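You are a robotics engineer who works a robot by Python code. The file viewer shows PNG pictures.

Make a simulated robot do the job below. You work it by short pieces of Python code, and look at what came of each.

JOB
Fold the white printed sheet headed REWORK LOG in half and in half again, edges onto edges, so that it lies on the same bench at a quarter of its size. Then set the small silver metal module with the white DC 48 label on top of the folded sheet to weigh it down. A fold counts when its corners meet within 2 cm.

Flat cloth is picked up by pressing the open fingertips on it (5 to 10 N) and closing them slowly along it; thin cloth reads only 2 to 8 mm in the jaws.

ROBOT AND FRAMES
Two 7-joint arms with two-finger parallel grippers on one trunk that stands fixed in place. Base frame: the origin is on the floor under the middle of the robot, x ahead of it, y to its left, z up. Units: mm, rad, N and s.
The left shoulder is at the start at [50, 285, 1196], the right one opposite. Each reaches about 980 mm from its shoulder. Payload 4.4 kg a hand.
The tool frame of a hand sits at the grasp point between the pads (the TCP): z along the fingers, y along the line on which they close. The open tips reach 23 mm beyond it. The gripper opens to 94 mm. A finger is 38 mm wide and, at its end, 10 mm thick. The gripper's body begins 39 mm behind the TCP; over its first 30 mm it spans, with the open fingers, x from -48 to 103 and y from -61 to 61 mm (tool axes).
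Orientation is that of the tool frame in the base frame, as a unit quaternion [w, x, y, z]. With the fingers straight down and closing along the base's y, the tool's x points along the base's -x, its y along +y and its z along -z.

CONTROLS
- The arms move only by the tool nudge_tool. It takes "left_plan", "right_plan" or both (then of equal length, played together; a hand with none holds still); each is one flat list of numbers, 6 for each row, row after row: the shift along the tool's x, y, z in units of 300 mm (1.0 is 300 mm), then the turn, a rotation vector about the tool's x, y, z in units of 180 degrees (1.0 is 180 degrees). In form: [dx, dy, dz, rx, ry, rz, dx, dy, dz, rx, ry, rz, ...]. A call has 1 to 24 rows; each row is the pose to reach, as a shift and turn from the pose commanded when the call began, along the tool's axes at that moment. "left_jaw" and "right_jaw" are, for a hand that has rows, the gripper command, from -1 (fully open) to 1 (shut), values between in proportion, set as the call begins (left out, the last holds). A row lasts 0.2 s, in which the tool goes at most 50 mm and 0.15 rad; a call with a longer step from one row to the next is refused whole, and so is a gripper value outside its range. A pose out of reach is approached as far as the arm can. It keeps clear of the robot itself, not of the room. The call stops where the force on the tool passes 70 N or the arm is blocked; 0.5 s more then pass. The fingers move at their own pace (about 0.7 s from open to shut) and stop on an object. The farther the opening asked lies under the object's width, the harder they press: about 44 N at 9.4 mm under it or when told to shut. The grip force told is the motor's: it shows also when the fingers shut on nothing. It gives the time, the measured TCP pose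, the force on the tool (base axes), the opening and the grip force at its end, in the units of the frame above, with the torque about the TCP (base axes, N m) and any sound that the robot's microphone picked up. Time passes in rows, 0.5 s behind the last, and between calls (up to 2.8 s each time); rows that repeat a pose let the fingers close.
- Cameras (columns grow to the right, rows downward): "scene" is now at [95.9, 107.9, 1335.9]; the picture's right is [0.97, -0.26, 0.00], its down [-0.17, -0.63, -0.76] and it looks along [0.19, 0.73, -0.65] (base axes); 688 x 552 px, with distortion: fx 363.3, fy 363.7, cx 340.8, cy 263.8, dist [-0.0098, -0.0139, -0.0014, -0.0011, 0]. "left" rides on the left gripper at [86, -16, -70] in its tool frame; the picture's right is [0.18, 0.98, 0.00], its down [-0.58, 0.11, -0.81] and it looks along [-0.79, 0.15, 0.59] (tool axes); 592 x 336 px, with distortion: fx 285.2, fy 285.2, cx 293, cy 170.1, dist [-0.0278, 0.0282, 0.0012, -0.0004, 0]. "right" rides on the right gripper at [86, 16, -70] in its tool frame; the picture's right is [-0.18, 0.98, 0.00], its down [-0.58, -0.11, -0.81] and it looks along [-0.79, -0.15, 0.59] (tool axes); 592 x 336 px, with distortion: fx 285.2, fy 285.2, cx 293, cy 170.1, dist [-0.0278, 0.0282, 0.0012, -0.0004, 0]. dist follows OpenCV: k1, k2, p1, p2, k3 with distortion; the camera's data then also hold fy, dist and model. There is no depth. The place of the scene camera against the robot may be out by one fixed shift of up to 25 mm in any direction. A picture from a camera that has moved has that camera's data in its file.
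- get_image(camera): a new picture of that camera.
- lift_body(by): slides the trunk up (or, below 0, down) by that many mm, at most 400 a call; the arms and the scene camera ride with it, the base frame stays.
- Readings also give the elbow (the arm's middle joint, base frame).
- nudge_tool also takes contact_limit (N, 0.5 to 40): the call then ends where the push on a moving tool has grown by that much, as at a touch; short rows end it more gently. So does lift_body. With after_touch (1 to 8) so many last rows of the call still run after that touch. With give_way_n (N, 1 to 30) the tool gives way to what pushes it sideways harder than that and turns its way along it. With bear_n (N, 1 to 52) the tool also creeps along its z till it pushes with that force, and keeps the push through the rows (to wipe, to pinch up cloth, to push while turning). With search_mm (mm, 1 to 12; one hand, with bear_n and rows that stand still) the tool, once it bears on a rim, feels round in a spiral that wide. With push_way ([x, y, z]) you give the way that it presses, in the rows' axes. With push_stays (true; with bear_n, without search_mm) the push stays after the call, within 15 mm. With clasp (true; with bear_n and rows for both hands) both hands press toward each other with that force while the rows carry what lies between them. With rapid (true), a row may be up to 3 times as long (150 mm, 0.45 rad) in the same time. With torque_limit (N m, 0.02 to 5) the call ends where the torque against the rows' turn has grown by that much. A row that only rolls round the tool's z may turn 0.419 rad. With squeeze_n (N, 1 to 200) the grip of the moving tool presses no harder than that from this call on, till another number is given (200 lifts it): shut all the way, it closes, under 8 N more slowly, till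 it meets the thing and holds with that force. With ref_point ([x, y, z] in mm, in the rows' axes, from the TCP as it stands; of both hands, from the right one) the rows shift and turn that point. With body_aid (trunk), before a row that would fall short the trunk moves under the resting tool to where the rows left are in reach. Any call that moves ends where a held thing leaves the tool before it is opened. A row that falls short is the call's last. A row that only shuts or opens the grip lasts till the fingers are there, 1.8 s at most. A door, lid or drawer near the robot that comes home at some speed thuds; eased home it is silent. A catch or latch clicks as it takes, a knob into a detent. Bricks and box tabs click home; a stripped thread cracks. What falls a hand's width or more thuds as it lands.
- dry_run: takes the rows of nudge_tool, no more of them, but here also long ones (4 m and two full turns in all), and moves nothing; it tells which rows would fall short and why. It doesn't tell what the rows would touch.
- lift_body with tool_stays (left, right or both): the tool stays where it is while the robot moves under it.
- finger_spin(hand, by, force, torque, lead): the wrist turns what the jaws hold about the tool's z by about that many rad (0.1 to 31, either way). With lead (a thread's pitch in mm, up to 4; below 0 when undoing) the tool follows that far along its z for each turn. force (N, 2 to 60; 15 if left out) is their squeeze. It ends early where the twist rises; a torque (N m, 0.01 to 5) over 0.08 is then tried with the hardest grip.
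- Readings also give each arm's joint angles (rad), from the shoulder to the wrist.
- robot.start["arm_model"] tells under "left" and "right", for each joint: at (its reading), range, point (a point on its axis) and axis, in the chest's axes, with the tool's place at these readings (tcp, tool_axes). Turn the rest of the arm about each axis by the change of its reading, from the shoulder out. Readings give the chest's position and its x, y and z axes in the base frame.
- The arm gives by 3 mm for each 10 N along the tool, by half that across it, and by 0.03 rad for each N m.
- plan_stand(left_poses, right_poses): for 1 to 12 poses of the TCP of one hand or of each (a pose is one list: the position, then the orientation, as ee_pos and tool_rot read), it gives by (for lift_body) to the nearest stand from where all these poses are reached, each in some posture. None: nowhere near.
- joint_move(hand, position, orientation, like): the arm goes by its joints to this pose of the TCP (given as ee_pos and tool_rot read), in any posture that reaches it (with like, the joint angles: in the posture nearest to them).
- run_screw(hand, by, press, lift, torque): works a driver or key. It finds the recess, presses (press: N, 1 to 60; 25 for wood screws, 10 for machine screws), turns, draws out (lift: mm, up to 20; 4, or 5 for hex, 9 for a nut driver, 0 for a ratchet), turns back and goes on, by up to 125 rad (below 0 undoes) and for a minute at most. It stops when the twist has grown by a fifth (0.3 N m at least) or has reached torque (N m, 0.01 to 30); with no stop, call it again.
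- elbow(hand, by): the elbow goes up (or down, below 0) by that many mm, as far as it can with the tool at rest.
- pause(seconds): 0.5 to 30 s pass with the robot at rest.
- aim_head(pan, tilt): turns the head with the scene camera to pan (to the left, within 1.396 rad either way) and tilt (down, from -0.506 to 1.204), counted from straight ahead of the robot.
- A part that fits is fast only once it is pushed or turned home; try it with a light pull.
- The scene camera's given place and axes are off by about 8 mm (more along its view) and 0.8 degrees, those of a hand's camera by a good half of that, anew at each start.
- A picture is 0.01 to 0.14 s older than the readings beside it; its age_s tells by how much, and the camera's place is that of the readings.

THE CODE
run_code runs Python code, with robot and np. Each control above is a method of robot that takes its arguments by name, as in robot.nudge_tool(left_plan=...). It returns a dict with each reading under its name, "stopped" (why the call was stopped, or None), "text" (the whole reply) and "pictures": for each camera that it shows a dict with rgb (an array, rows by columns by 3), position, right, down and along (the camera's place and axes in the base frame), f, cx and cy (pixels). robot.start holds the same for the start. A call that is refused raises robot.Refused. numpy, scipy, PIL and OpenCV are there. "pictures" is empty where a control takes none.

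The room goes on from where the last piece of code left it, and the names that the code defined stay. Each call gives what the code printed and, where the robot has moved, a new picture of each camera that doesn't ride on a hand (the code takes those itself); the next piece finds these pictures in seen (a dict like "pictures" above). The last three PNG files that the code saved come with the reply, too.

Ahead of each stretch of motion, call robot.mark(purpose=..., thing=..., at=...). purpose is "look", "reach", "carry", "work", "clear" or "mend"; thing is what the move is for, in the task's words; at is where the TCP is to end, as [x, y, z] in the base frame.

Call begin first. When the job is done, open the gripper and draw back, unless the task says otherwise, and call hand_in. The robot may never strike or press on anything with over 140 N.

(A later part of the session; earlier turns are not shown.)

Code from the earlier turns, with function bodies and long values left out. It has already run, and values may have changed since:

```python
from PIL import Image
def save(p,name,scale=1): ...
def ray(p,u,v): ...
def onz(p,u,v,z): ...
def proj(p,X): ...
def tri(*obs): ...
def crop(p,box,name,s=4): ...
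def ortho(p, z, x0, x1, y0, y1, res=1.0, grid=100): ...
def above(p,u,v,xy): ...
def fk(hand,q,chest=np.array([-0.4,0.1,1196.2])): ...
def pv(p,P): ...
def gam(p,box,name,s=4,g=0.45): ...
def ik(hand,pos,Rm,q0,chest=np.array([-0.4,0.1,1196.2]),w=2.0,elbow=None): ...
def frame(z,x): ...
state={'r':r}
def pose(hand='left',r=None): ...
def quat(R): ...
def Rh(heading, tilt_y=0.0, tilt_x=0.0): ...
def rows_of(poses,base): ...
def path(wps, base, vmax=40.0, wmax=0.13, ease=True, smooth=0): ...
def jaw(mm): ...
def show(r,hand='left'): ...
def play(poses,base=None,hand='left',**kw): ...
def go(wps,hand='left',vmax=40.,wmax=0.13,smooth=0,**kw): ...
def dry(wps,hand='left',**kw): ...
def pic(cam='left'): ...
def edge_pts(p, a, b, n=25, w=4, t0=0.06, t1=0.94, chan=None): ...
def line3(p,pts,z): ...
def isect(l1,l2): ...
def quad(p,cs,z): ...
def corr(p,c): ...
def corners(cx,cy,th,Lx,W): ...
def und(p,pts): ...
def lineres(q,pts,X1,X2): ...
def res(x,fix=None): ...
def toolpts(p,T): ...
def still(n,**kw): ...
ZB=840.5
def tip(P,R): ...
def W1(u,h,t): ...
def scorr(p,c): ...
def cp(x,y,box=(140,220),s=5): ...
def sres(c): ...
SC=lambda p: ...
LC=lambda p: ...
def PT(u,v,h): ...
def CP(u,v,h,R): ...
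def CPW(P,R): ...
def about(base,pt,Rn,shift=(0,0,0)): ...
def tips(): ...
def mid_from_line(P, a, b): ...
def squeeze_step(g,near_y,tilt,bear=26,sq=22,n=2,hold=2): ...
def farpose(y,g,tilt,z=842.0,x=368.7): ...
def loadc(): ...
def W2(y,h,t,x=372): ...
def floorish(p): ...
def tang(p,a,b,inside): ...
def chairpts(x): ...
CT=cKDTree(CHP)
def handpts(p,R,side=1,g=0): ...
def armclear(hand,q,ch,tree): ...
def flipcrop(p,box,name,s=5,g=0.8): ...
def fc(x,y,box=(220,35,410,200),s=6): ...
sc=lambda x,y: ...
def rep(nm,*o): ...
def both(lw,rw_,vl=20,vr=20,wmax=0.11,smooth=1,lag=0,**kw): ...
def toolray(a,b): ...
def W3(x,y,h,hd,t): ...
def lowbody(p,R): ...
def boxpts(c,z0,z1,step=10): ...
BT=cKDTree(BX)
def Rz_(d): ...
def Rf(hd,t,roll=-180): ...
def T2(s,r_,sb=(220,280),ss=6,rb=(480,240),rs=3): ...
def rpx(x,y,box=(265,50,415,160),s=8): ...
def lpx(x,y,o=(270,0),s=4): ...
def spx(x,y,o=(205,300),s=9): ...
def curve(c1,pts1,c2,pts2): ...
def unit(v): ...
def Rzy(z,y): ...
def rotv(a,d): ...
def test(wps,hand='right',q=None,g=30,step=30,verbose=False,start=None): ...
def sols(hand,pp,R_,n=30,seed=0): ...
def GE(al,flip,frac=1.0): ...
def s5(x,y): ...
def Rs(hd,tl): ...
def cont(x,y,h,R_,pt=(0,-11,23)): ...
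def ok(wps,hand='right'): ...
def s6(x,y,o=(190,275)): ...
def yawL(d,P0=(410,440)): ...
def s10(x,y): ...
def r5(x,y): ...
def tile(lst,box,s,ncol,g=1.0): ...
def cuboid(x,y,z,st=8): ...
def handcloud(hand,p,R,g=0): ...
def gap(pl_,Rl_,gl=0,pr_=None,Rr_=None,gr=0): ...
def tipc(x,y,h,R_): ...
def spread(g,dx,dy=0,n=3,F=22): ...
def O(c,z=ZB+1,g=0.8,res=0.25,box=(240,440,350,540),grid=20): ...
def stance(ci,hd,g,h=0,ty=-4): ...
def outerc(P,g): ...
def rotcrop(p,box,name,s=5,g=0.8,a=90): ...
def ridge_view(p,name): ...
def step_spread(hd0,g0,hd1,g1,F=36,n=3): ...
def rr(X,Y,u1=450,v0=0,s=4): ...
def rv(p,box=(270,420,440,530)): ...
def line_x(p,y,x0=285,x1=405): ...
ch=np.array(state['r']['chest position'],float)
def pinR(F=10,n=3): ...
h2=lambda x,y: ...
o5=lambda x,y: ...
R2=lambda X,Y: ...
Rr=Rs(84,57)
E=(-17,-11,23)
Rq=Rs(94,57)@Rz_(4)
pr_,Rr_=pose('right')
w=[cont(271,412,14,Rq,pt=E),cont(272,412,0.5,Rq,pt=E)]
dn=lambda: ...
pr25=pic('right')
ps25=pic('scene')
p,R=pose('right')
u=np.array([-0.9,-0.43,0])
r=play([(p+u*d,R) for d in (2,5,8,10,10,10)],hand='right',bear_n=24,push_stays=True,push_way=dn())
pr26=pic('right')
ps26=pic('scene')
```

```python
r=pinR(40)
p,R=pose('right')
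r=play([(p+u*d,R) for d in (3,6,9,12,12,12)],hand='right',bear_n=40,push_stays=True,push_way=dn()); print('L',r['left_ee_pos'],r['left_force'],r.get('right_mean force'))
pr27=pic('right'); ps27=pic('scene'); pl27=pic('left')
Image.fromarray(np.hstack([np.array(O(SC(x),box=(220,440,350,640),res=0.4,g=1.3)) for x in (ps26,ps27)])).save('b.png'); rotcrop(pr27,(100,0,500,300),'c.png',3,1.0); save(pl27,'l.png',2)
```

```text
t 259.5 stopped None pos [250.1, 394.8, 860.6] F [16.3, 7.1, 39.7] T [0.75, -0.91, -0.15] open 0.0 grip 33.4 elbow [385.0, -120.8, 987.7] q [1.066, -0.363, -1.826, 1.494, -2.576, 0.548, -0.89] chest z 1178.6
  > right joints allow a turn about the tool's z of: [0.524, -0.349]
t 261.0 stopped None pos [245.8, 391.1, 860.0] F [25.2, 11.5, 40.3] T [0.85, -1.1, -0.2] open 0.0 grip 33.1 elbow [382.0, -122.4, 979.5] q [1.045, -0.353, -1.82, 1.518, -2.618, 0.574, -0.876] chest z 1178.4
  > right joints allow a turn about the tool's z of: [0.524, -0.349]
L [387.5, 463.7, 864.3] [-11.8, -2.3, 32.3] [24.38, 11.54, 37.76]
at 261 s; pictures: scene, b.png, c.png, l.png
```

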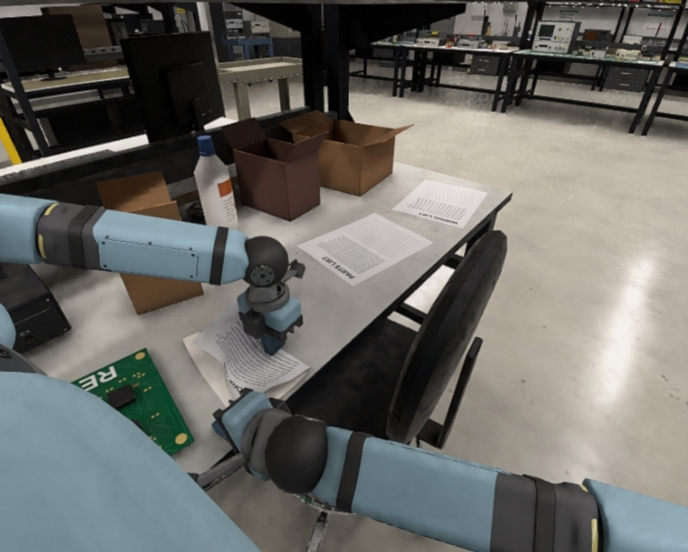

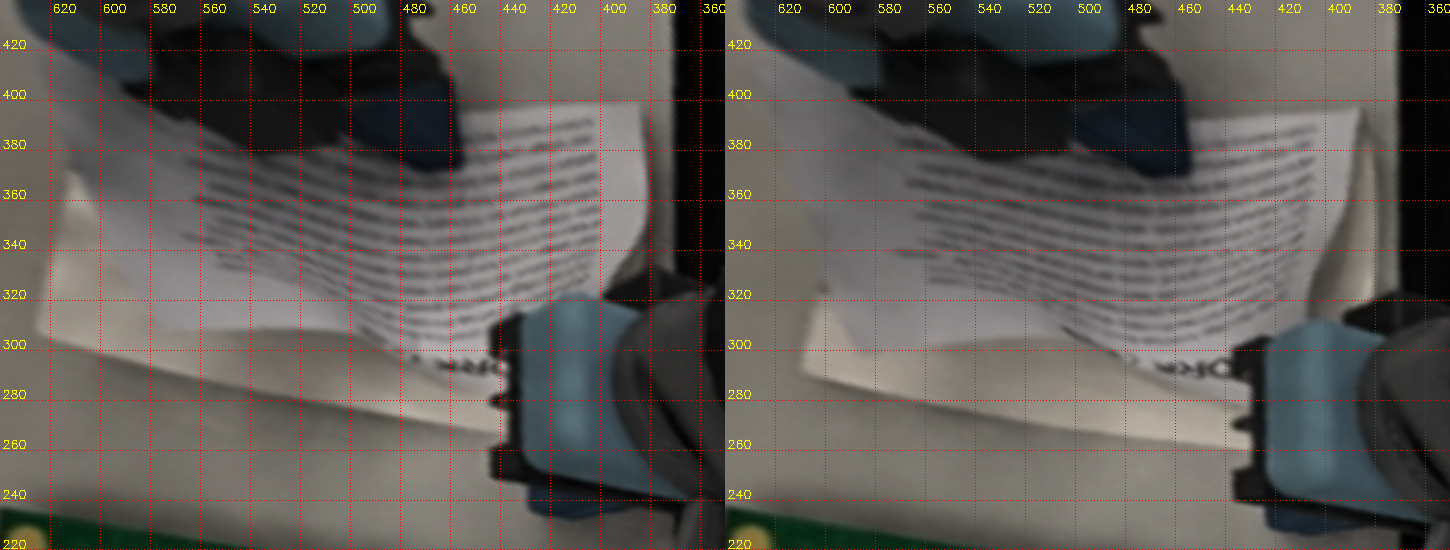

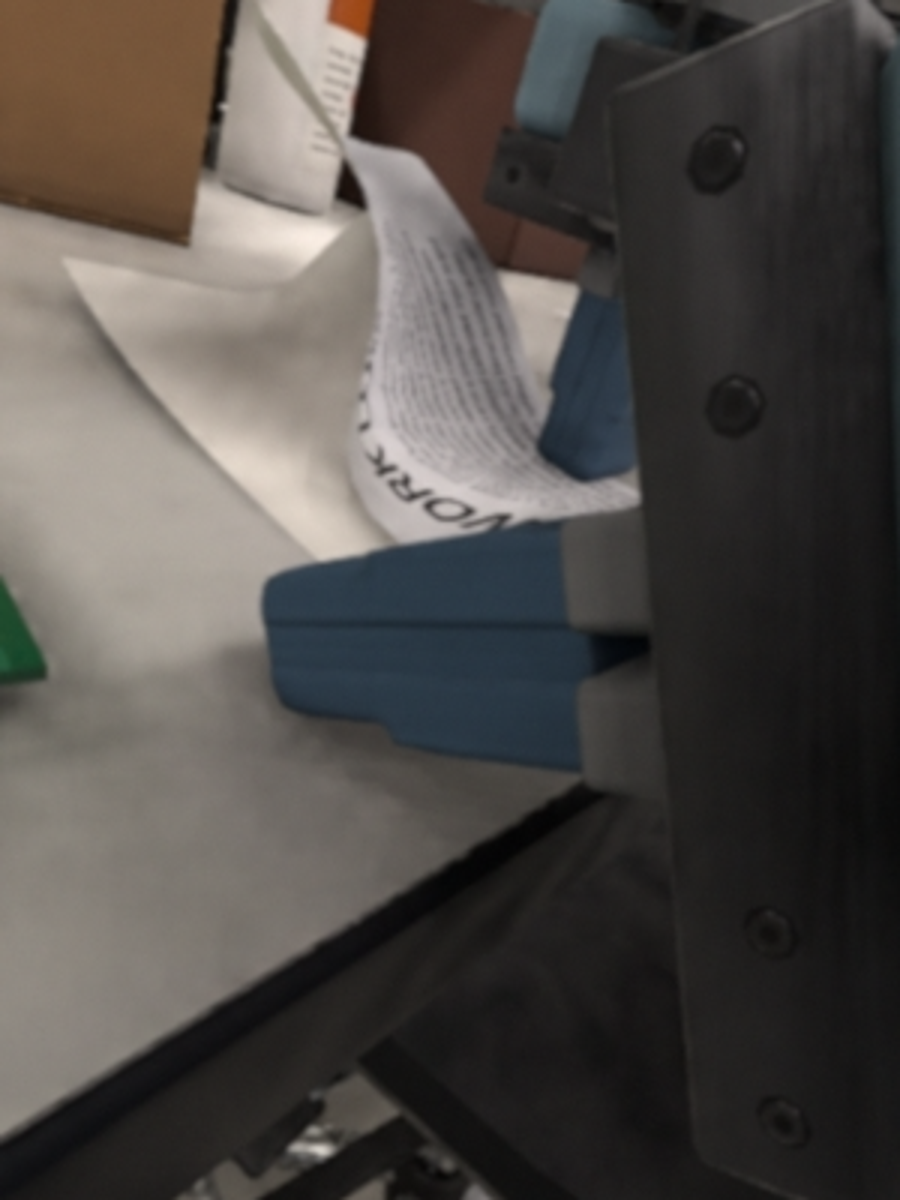

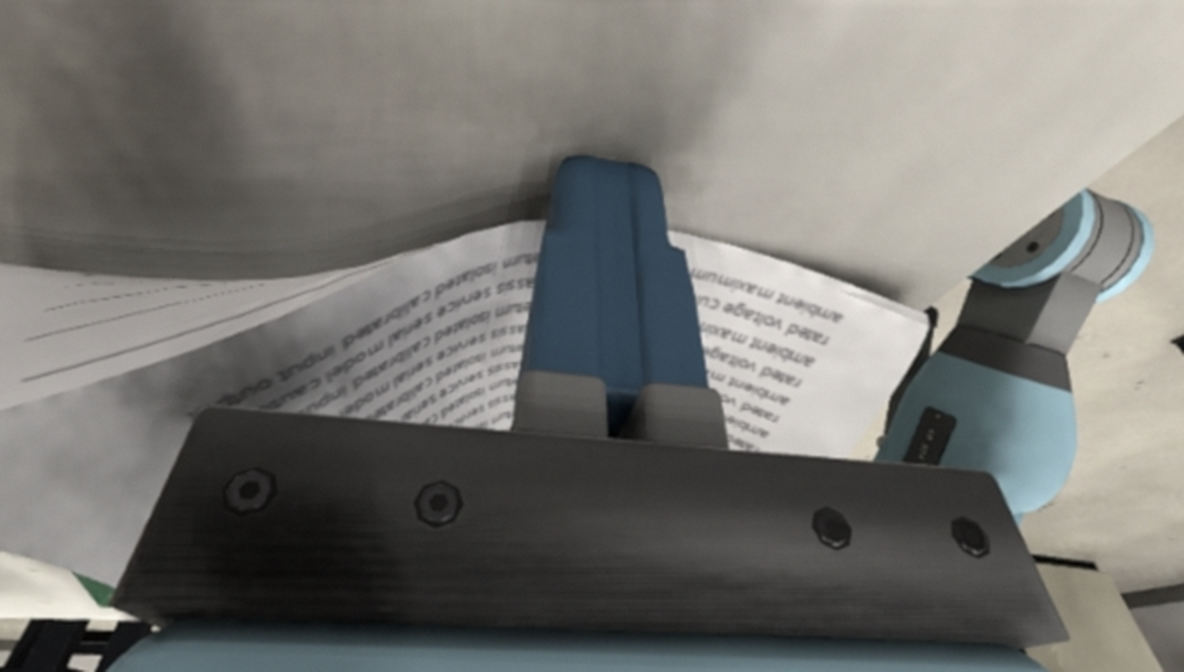

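```python
p,R=pose('right')
robot.mark(purpose='mend',thing='REWORK LOG sheet',at=[285.,320.,890.])
r=play([(p-u*4+[0,0,2],R),(p-u*9+[0,0,6],R),(p-u*10+[0,0,14],R),(p-u*10+[0,0,22],R)],hand='right')
p,R=pose('right')
w=[(p+[0,-25,12],R),cont(290,335,30,Rs(88,57))]
if ok(w): r=go(w,hand='right',vmax=22,smooth=1)
r=still(2,bear_n=12,push_stays=True)
pr28=pic('right'); ps28=pic('scene'); pl28=pic('left')
O(SC(ps28),box=(220,440,350,640),res=0.3,g=1.3).save('b.png'); rotcrop(pr28,(100,0,500,300),'c.png',3,1.0); gam(ps28,(150,250,345,445),'s.png',5,1.0)
```

```text
t 262.3 stopped None pos [243.5, 392.1, 867.4] F [-0.2, -0.2, -0.3] T [0.0, -0.01, 0.0] open 0.0 grip 33.9 elbow [389.3, -114.3, 996.7] q [1.094, -0.37, -1.822, 1.513, -2.508, 0.578, -0.892] chest z 1178.6
  > right joints allow a turn about the tool's z of: [0.524, -2.269]
every row is in reach
t 264.6 stopped None pos [291.2, 324.0, 891.9] F [-0.4, -0.2, -0.2] T [-0.01, 0.02, 0.02] open 0.0 grip 33.7 elbow [418.4, -189.4, 1000.5] q [1.133, -0.185, -1.763, 1.712, -2.585, 0.663, -0.86] chest z 1178.8
  > right joints allow a turn about the tool's z of: [1.571, -2.793]
t 265.8 stopped None pos [389.7, 466.5, 863.5] F [-1.6, -2.3, 14.9] T [-0.17, 0.23, 0.01] open 0.0 grip 23.1 elbow [88.2, 701.1, 1142.5] q [0.583, 1.484, -0.979, 2.176, 1.283, -1.299, -2.299] chest z 1179.3
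  > left joints allow a turn about the tool's z of: [0.698, -5.236]
at 266 s; pictures: scene, b.png, c.png, s.png
```

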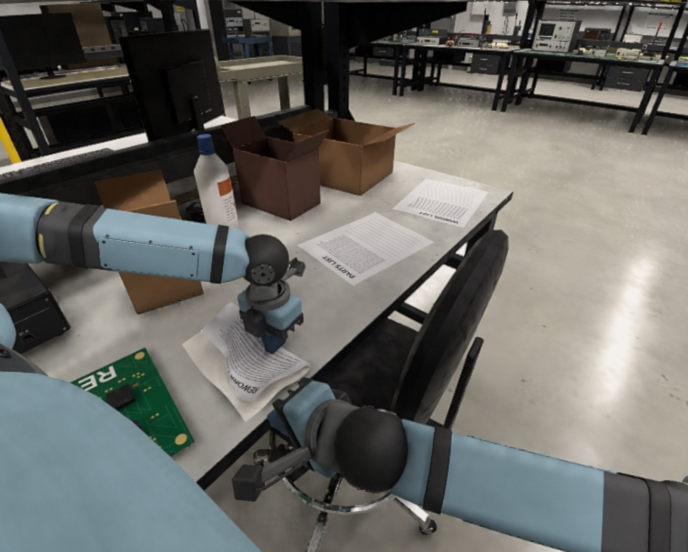

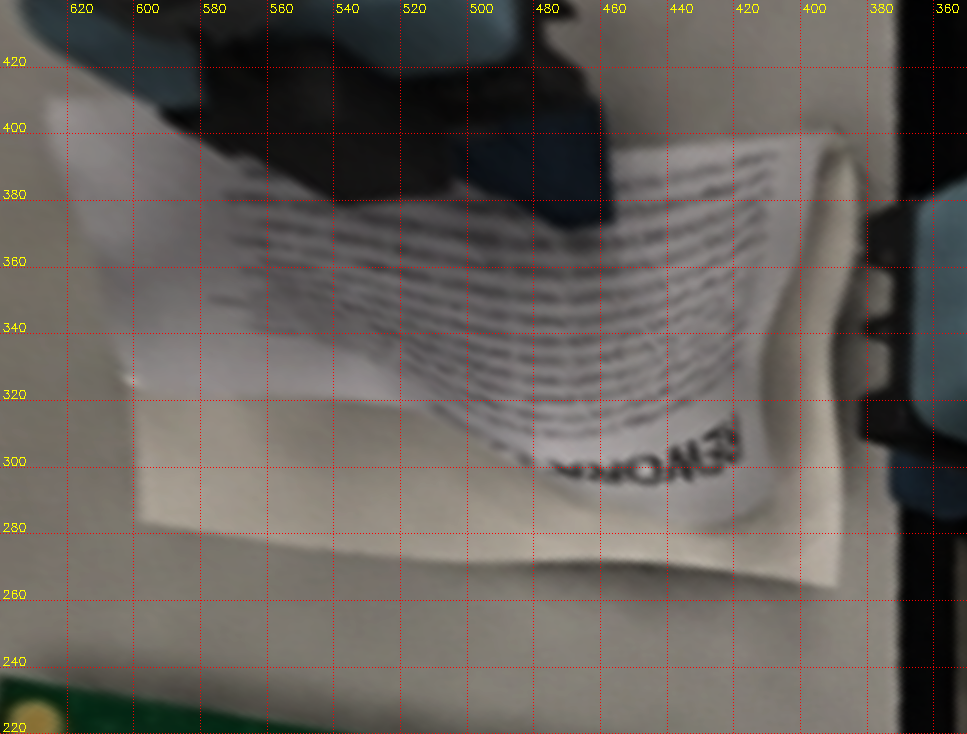

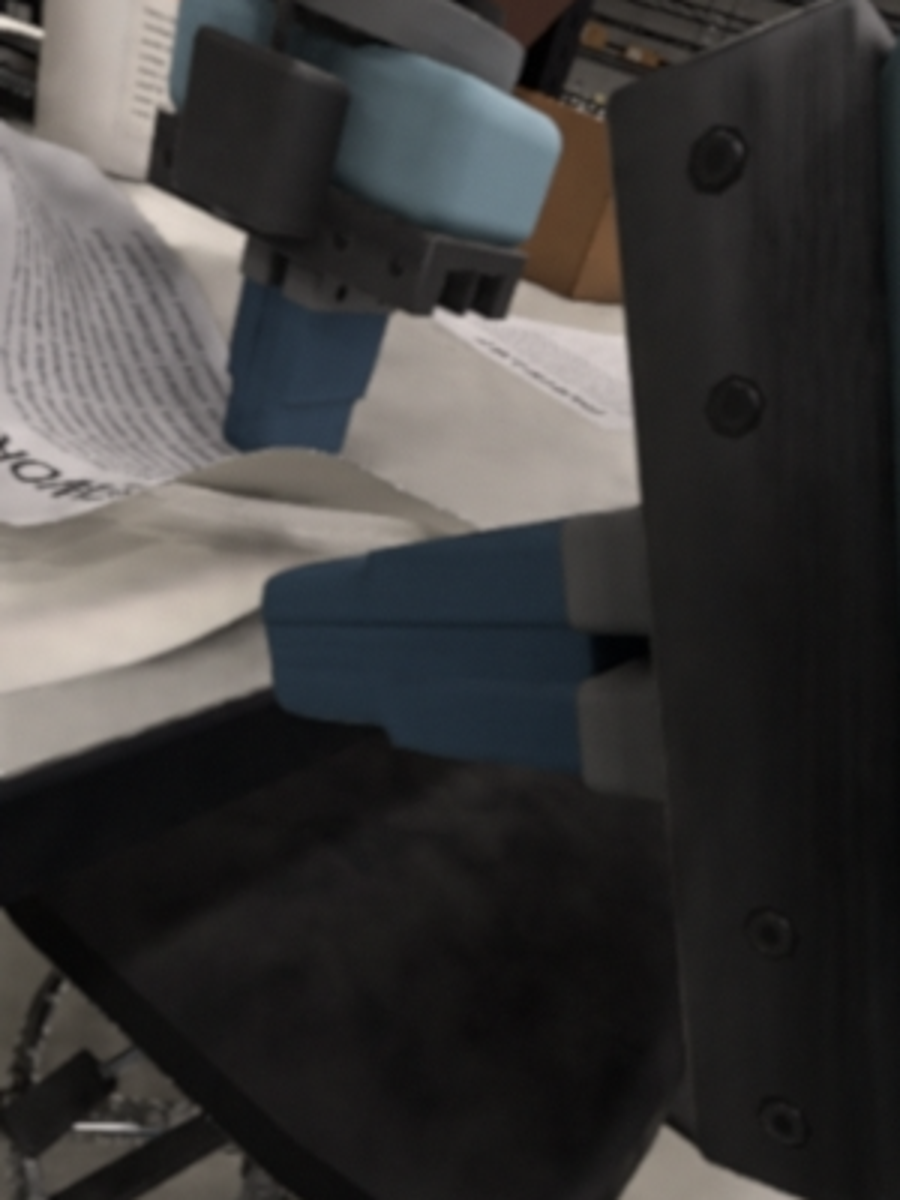

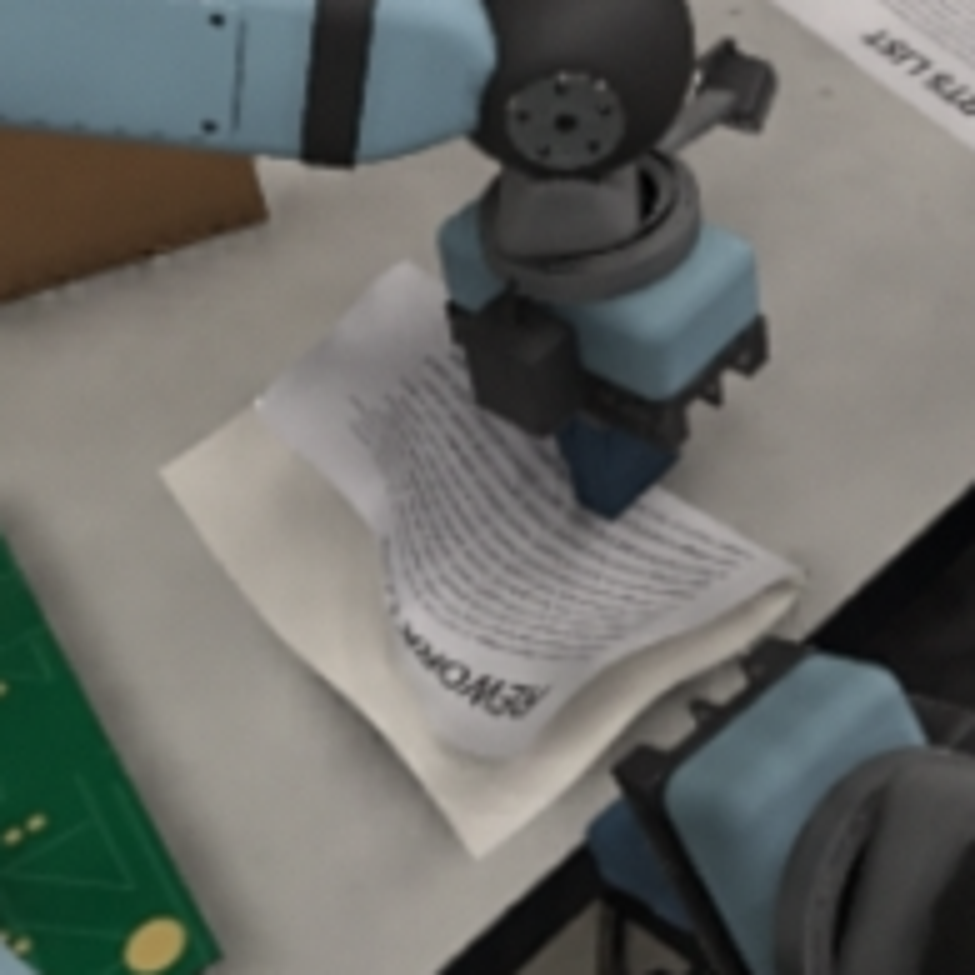

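```python
Rr=Rs(84,57); w=[cont(350,370,38,Rs(86,57)),cont(392,402,28,Rr),cont(394,404,0.5,Rr)]
print([round(gap(*pose('left'),0,*x)) for x in w])
R=Rh(-176); wl=[tipc(400,480,50,R),tipc(405,545,85,R),tipc(392,600,80,R)]
q=np.array(state['r']['left_joint angles'])
for P in wl+[tipc(380,612,15,R),tipc(380,620,50,R)]: q,e=ik('left',P[0],P[1],q,ch); print(q.round(2),round(e,1),armclear('left',q,ch,BT))
robot.mark(purpose='work',thing='REWORK LOG sheet',at=[float(v) for v in w[-1][0]])
if ok(w) and ok(wl,'left'):
    r=go(w,hand='right',vmax=22,smooth=1); r=pinR(12)
    p,R0=pose('left')
    r=go([(p+[0,0,18],R0)]+wl[:2],vmax=20,smooth=1)
    ps29=pic('scene'); pl29=pic('left'); pr29=pic('right')
    gam(ps29,(150,250,345,445),'s.png',5,1.0); save(pl29,'l.png',2); rotcrop(pr29,(0,0,592,300),'c.png',2,1.0)
```

```text
[29, 10, 20]
[ 0.65  1.53 -0.92  2.18  1.39 -1.37 -2.42] 0.0 (114, 155)
[ 0.68  1.65 -0.9   2.09  1.52 -1.35 -2.6 ] 0.0 (107, 91)
[ 0.67  1.74 -0.96  2.02  1.57 -1.26 -2.75] 0.0 (66, 35)
[ 0.6   1.72 -1.05  1.97  1.51 -1.11 -2.76] 0.0 (40, 27)
[ 0.63  1.76 -1.02  1.98  1.56 -1.16 -2.8 ] 0.0 (36, 19)
every row is in reach
every row is in reach
t 268.0 stopped None pos [392.5, 390.6, 863.5] F [-0.1, -2.1, 6.1] T [0.05, 0.1, 0.02] open 0.0 grip 33.6 elbow [417.1, -134.4, 1030.3] q [1.208, -0.319, -1.805, 1.321, -2.353, 0.443, -1.009] chest z 1175.5
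  > right joints allow a turn about the tool's z of: [1.222, -2.618]
t 269.0 stopped None pos [392.3, 390.5, 863.2] F [1.1, -2.5, 12.7] T [0.12, 0.18, -0.01] open 0.0 grip 33.7 elbow [414.6, -134.0, 1029.0] q [1.203, -0.318, -1.803, 1.321, -2.358, 0.44, -1.007] chest z 1175.5
  > right joints allow a turn about the tool's z of: [1.222, -2.618]
t 271.1 stopped None pos [404.9, 545.1, 943.6] F [0.3, 0.4, -0.7] T [-0.01, -0.02, 0.01] open 0.0 grip 23.5 elbow [46.8, 704.6, 1197.6] q [0.656, 1.649, -0.885, 2.091, 1.51, -1.34, -2.601] chest z 1175.4
  > left joints allow a turn about the tool's z of: [0.349, -5.585]
at 271 s; pictures: scene, s.png, l.png, c.png
```

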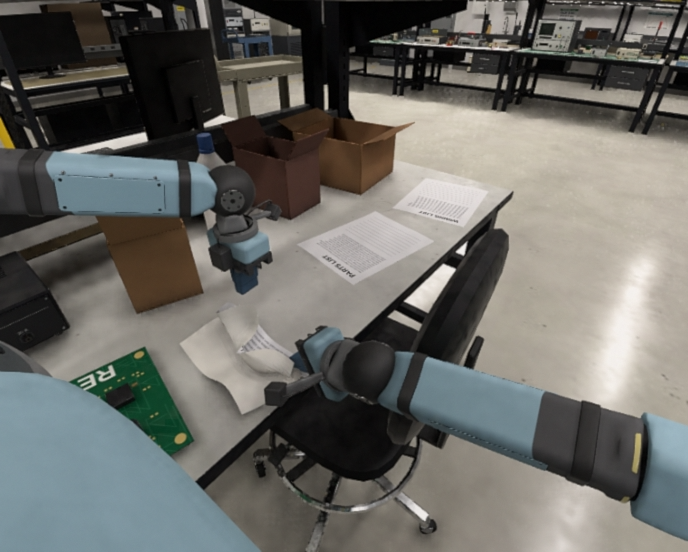

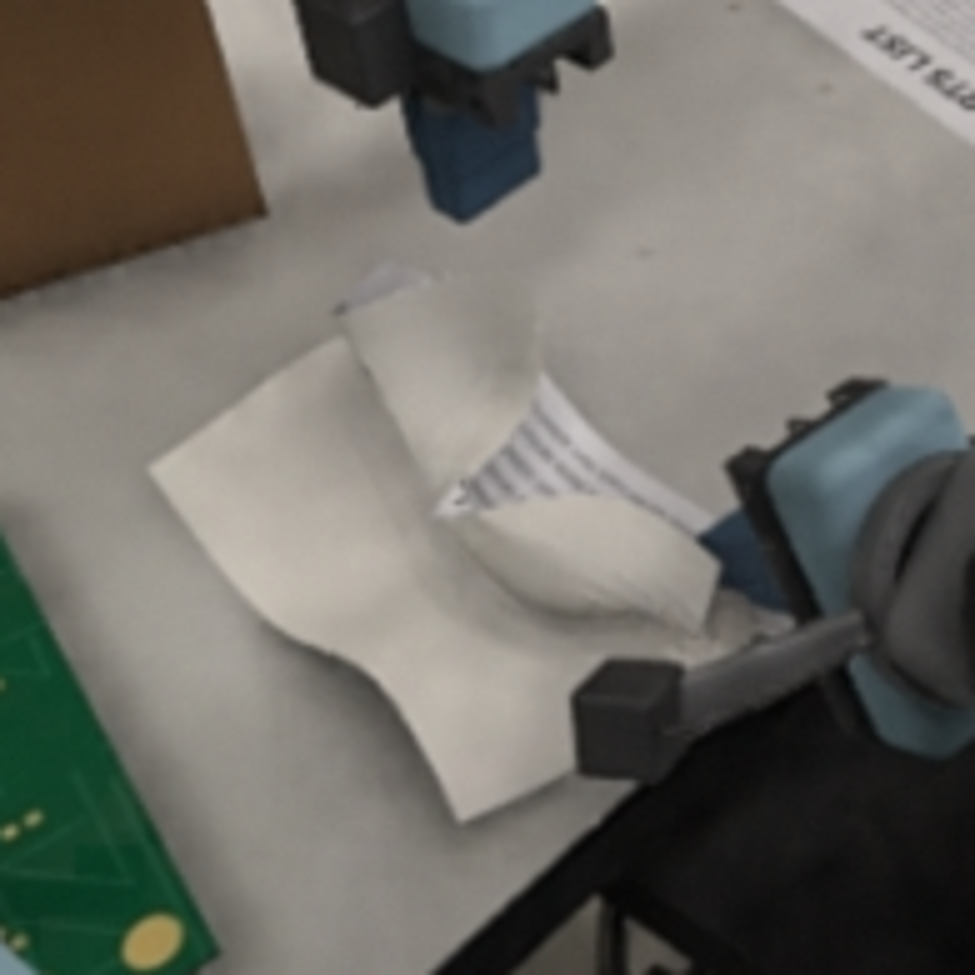

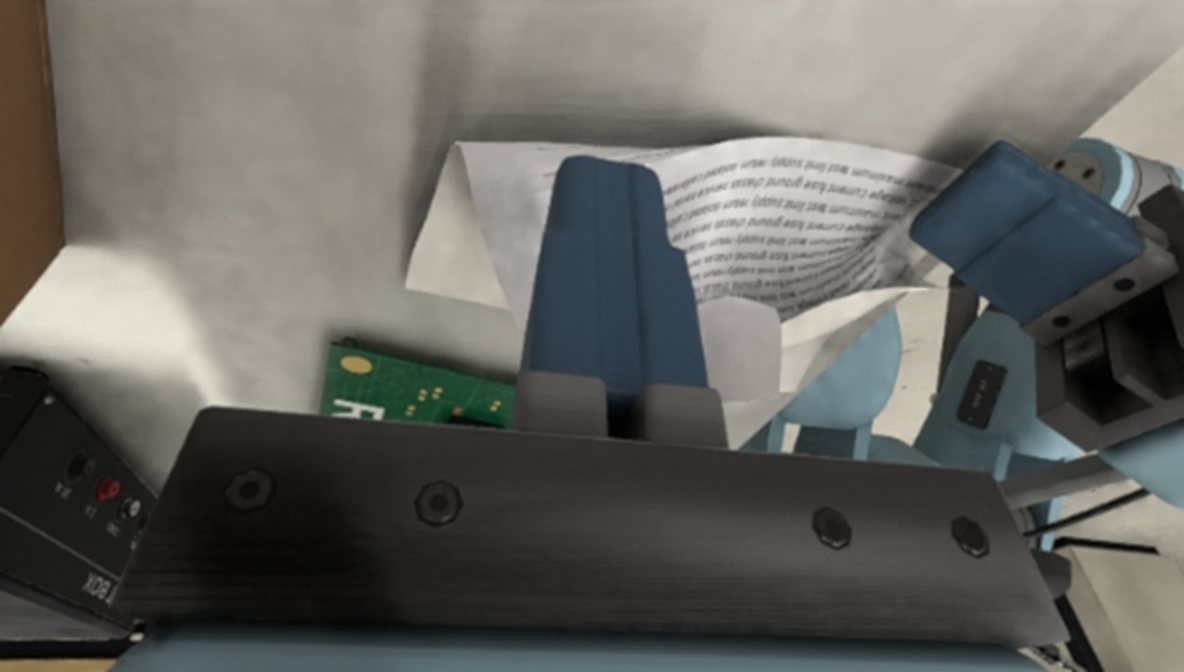

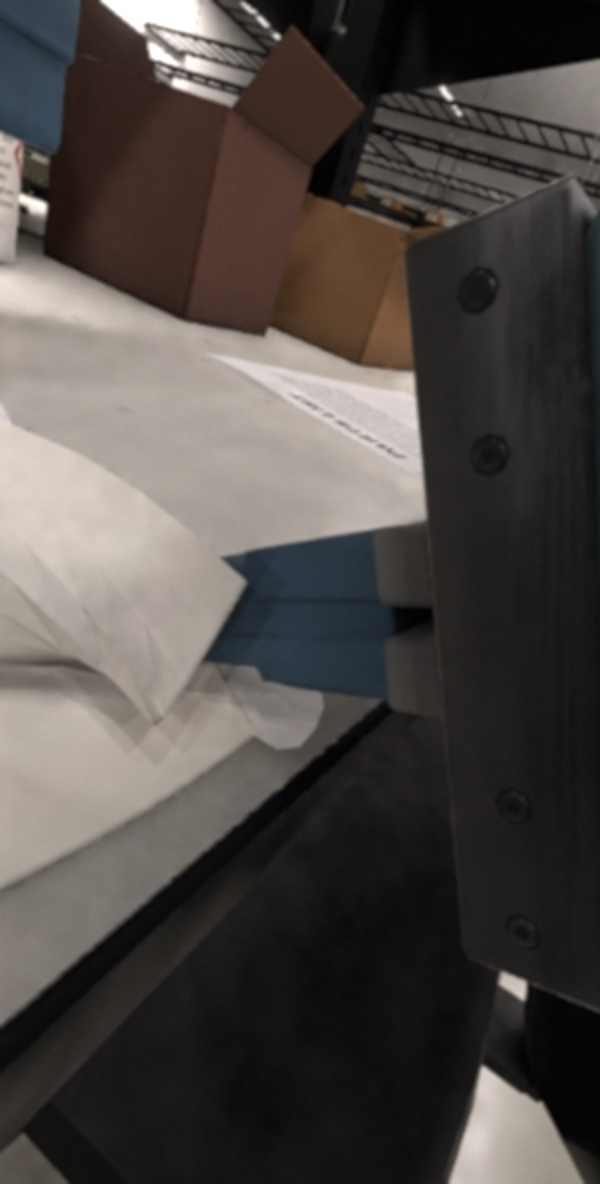

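```python
p,R=pose('right'); w=[(p+[0,-2,10],R),(p+[2,-22,16],R),(p+[2,-48,20],R)]
robot.mark(purpose='mend',thing='REWORK LOG sheet',at=[float(v) for v in w[-1][0]])
if ok(w): r=go(w,hand='right',vmax=12,smooth=1)
ps30=pic('scene'); pl30=pic('left'); pr30=pic('right')
gam(ps30,(150,250,345,445),'s.png',5,1.0); save(pl30,'l.png',2); rotcrop(pr30,(0,0,592,300),'c.png',2,1.0)
```

```text
every row is in reach
t 273.3 stopped None pos [392.5, 340.7, 880.7] F [-0.6, -0.2, -0.1] T [-0.01, 0.0, 0.0] open 0.0 grip 33.6 elbow [430.6, -185.4, 1033.9] q [1.222, -0.192, -1.768, 1.503, -2.402, 0.508, -0.974] chest z 1174.6
  > right joints allow a turn about the tool's z of: [1.92, -2.967]
at 273 s; pictures: scene, s.png, l.png, c.png
```

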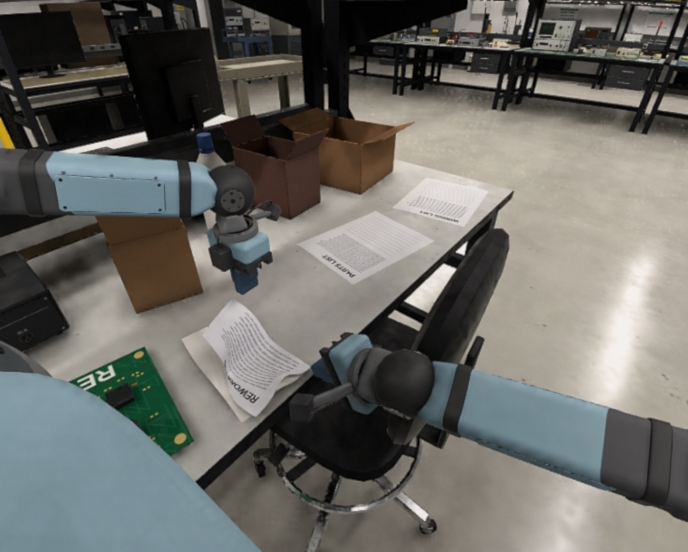

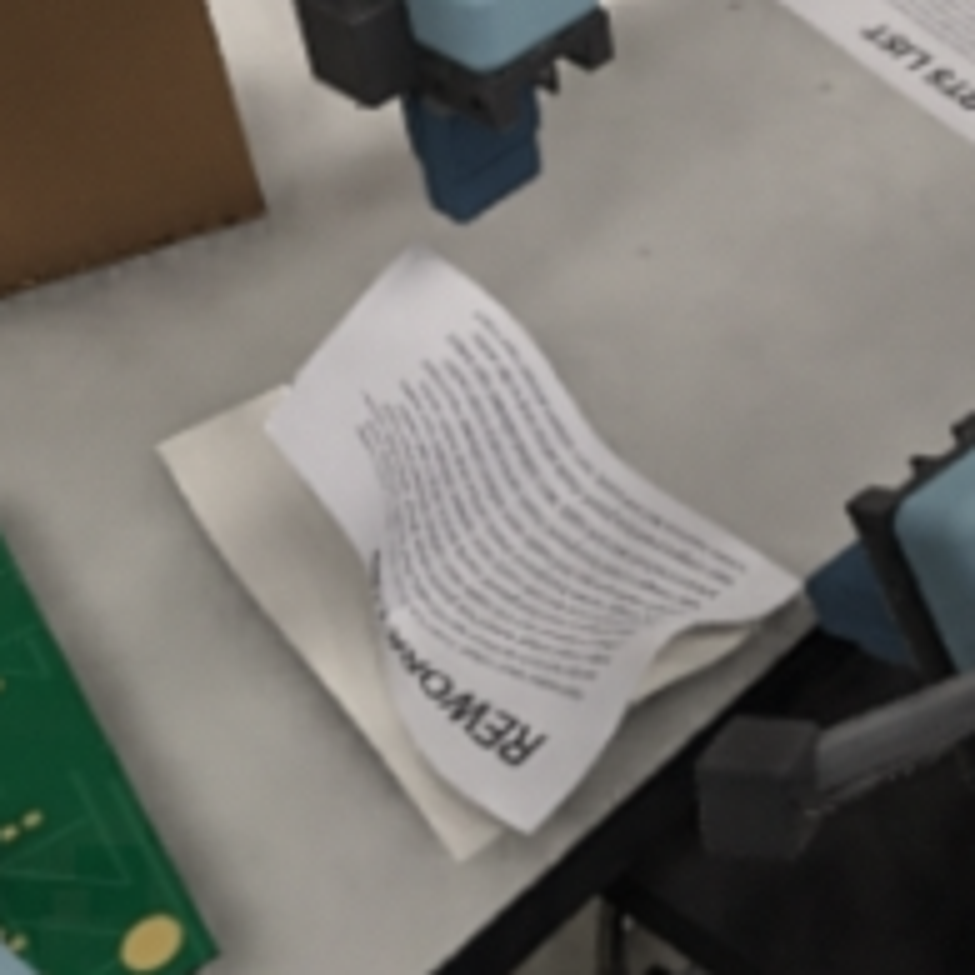

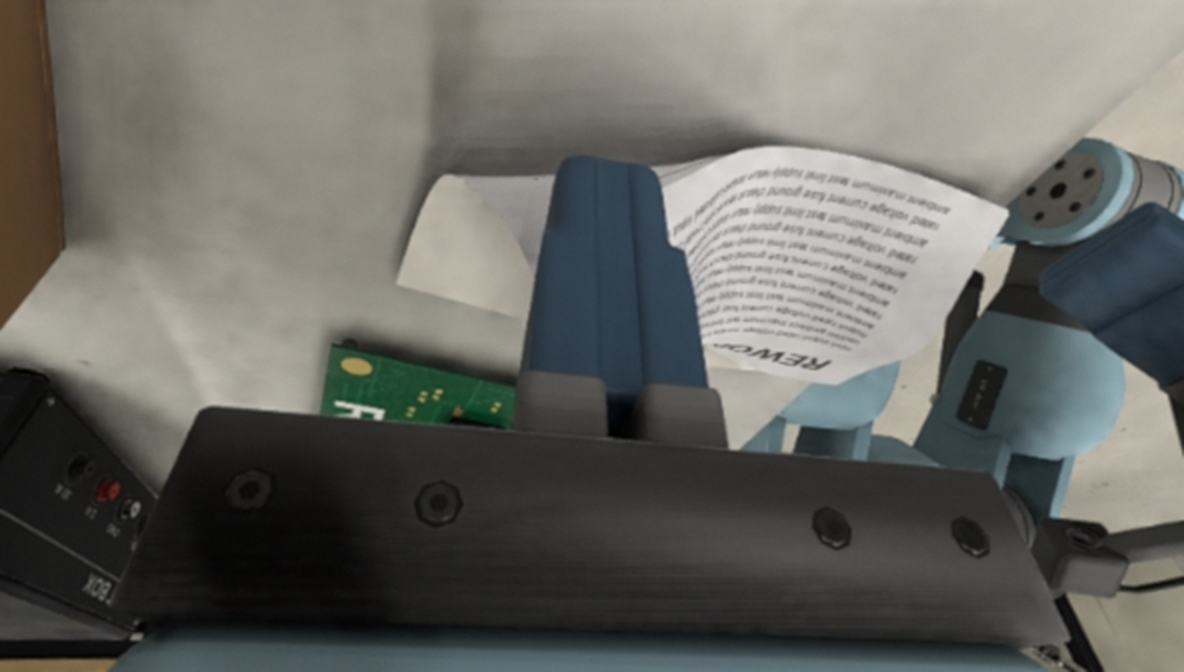

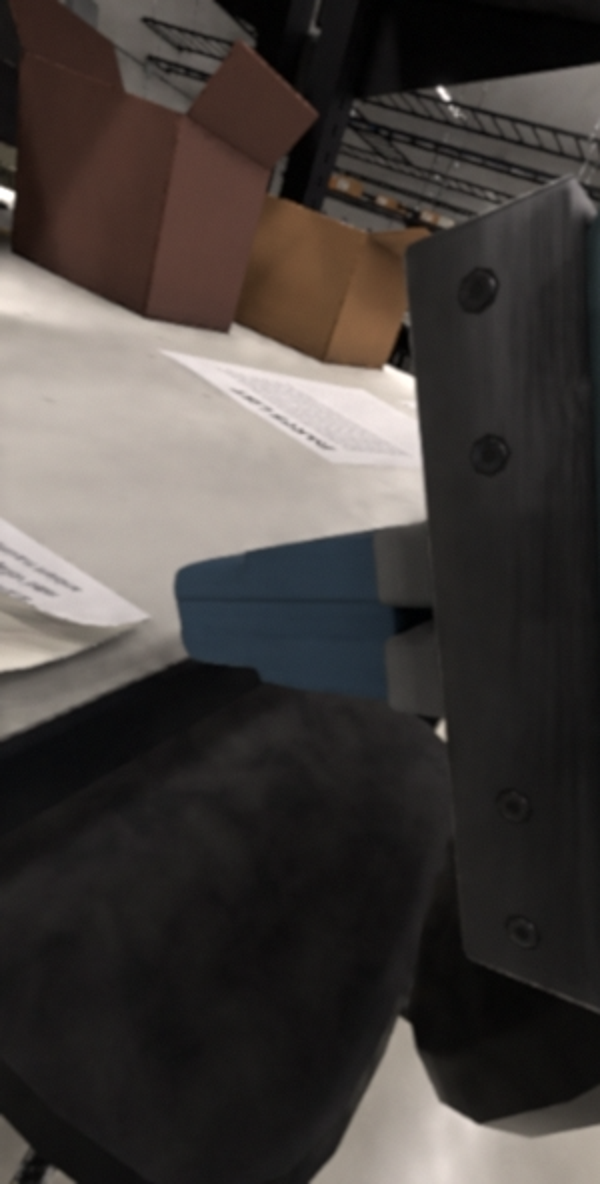

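```python
S=SC(ps30); L=LC(pl30)
for nm,a,b in [('A back',(158,447),(398,285)),("B' corner",(528,833),(835,384)),('hinge front',(808,585),(1008,210))]:
    print(nm,tri((S,*o5(*a)),(L,*h2(*b))))
print('hinge front R',tri((S,*o5(808,585)),(pr30,*R2(150,617))))
print("A' corner",[onz(S,*o5(460,862),ZB+h).round() for h in (0,5,10)])
print('back rim');curve(S,[o5(*a) for a in [(220,415),(285,385),(340,320),(380,275),(415,247)]],L,[h2(*b) for b in [(398,285),(410,240),(430,190),(445,174),(470,180),(500,215),(530,262),(560,300),(600,340)]])
print('hinge');curve(S,[o5(*a) for a in [(490,290),(545,360),(600,440),(670,495),(740,540)]],L,[h2(*b) for b in [(560,190),(660,175),(720,155),(770,146),(830,150),(900,168),(1008,210)]])
O(S,box=(220,440,350,640),res=0.3,g=1.3).save('b.png')
```

```text
A back (array([287.82, 600.9 , 846.06]), [array([0.1, 0. ]), array([-0.2,  0.2])])
B' corner (array([275.01, 375.92, 854.03]), [array([ 0.2, -0. ]), array([-0.2,  0.1])])
hinge front (array([392.51, 379.5 , 848.69]), [array([-0., -0.]), array([ 0.1, -0. ])])
hinge front R (array([392.87, 379.5 , 848.31]), [array([0.1, 0. ]), array([ 0.2, -0.4])])
A' corner [array([260., 392., 840.]), array([259., 389., 846.]), array([258., 386., 850.])]
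back rim
   [310. 597. 848.] 0.2 0.68
   [334. 592. 848.] 0.2 1.53
   [359. 587. 865.] 0.1 1.89
   [376. 583. 878.] 0.1 2.57
   [388. 574. 889.] 0.1 3.9
hinge
   [393. 538. 886.] 0.0 0.45
   [393. 510. 868.] 0.1 1.51
   [392. 482. 847.] 0.1 2.77
   [394. 449. 841.] 0.0 4.19
   [394. 413. 844.] 0.1 5.28
at 273 s; pictures: b.png
```

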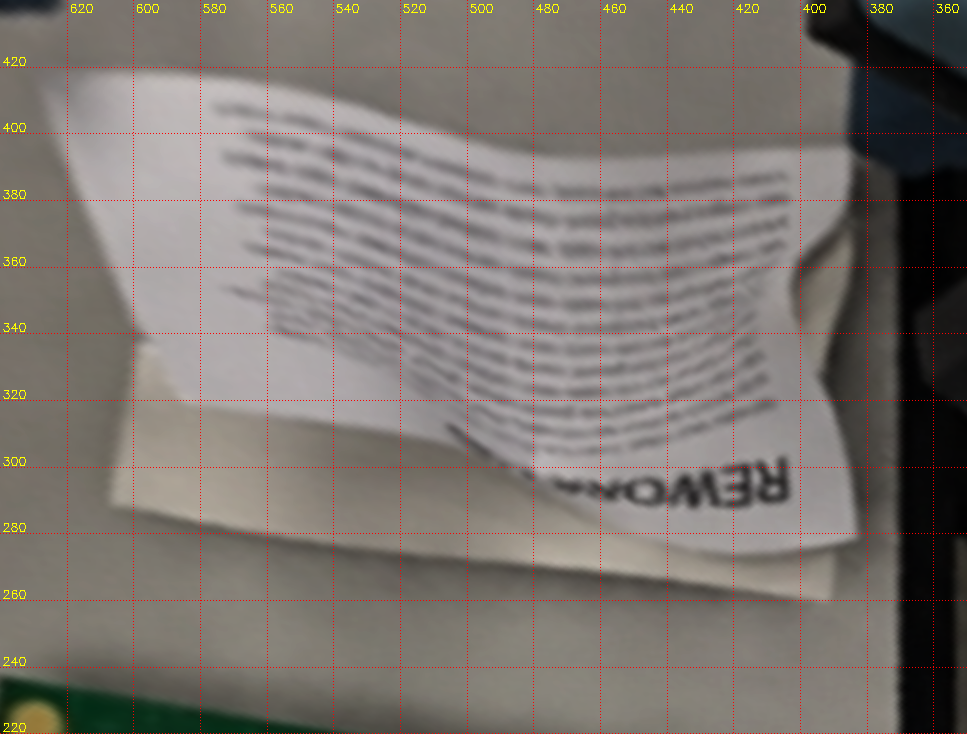

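```python
Rr=Rs(84,57); w=[cont(397,380,19,Rr),cont(397,397,17,Rr),cont(397,398,0.5,Rr)]
print(round(CT.query(handcloud('right',*w[-1]))[0].min()))
R=Rh(-178); wl=[tipc(404,592,80,R),tipc(390,610,55,R),tipc(384,609,19,R)]
arc=[tipc(384,y+11,h,R) for y,h in [(585,19),(566,36),(541,58),(508,73)]]
q=np.array(state['r']['left_joint angles'])
for P in wl: q,e=ik('left',P[0],P[1],q,ch); print(q.round(2),round(e,1),armclear('left',q,ch,BT))
robot.mark(purpose='work',thing='REWORK LOG sheet',at=[float(v) for v in w[-1][0]])
if ok(w) and ok(wl+arc,'left'):
    r=both(wl,w,vl=20,vr=12); r=pinR(12)
    pl31=pic('left'); save(pl31,'a.png',2)
    robot.mark(purpose='work',thing='REWORK LOG sheet',at=[float(v) for v in arc[-1][0]])
    r=go(arc,vmax=12)
    ps32=pic('scene'); pl32=pic('left'); pr32=pic('right')
    gam(ps32,(150,250,345,445),'s.png',5,1.0); save(pl32,'l.png',2)
```

```text
17
[ 0.65  1.7  -0.91  2.    1.56 -1.29 -2.77] 0.0 (71, 44)
[ 0.62  1.74 -0.97  1.99  1.56 -1.2  -2.81] 0.0 (46, 25)
[ 0.58  1.71 -1.02  1.98  1.51 -1.13 -2.79] 0.0 (41, 28)
every row is in reach
every row is in reach
t 275.8 stopped None pos [385.8, 610.2, 883.5] F [-0.7, -0.1, -0.1] T [-0.01, -0.02, 0.0] open 0.0 grip 23.4 elbow [36.3, 699.3, 1215.6] q [0.569, 1.71, -1.002, 1.977, 1.51, -1.131, -2.787] chest z 1174.6
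  > left joints allow a turn about the tool's z of: [0.175, -5.76]
  > right joints allow a turn about the tool's z of: [1.222, -2.793]
R [397.8, 385.5, 862.3] [0.2, 0.0, -0.2] 0.0
t 277.0 stopped None pos [397.6, 385.6, 860.3] F [2.3, 0.3, 12.1] T [0.18, 0.15, -0.06] open 0.0 grip 34.1 elbow [413.7, -143.5, 1021.1] q [1.182, -0.3, -1.784, 1.33, -2.388, 0.45, -1.011] chest z 1174.7
  > right joints allow a turn about the tool's z of: [1.222, -2.793]
t 280.3 stopped None pos [384.3, 518.4, 934.7] F [0.5, 0.0, -0.5] T [-0.03, 0.02, -0.03] open 0.0 grip 23.6 elbow [46.6, 704.6, 1202.1] q [0.618, 1.669, -0.885, 2.178, 1.484, -1.307, -2.553] chest z 1174.6
  > left joints allow a turn about the tool's z of: [0.349, -5.411]
at 280 s; pictures: scene, a.png, s.png, l.png
```

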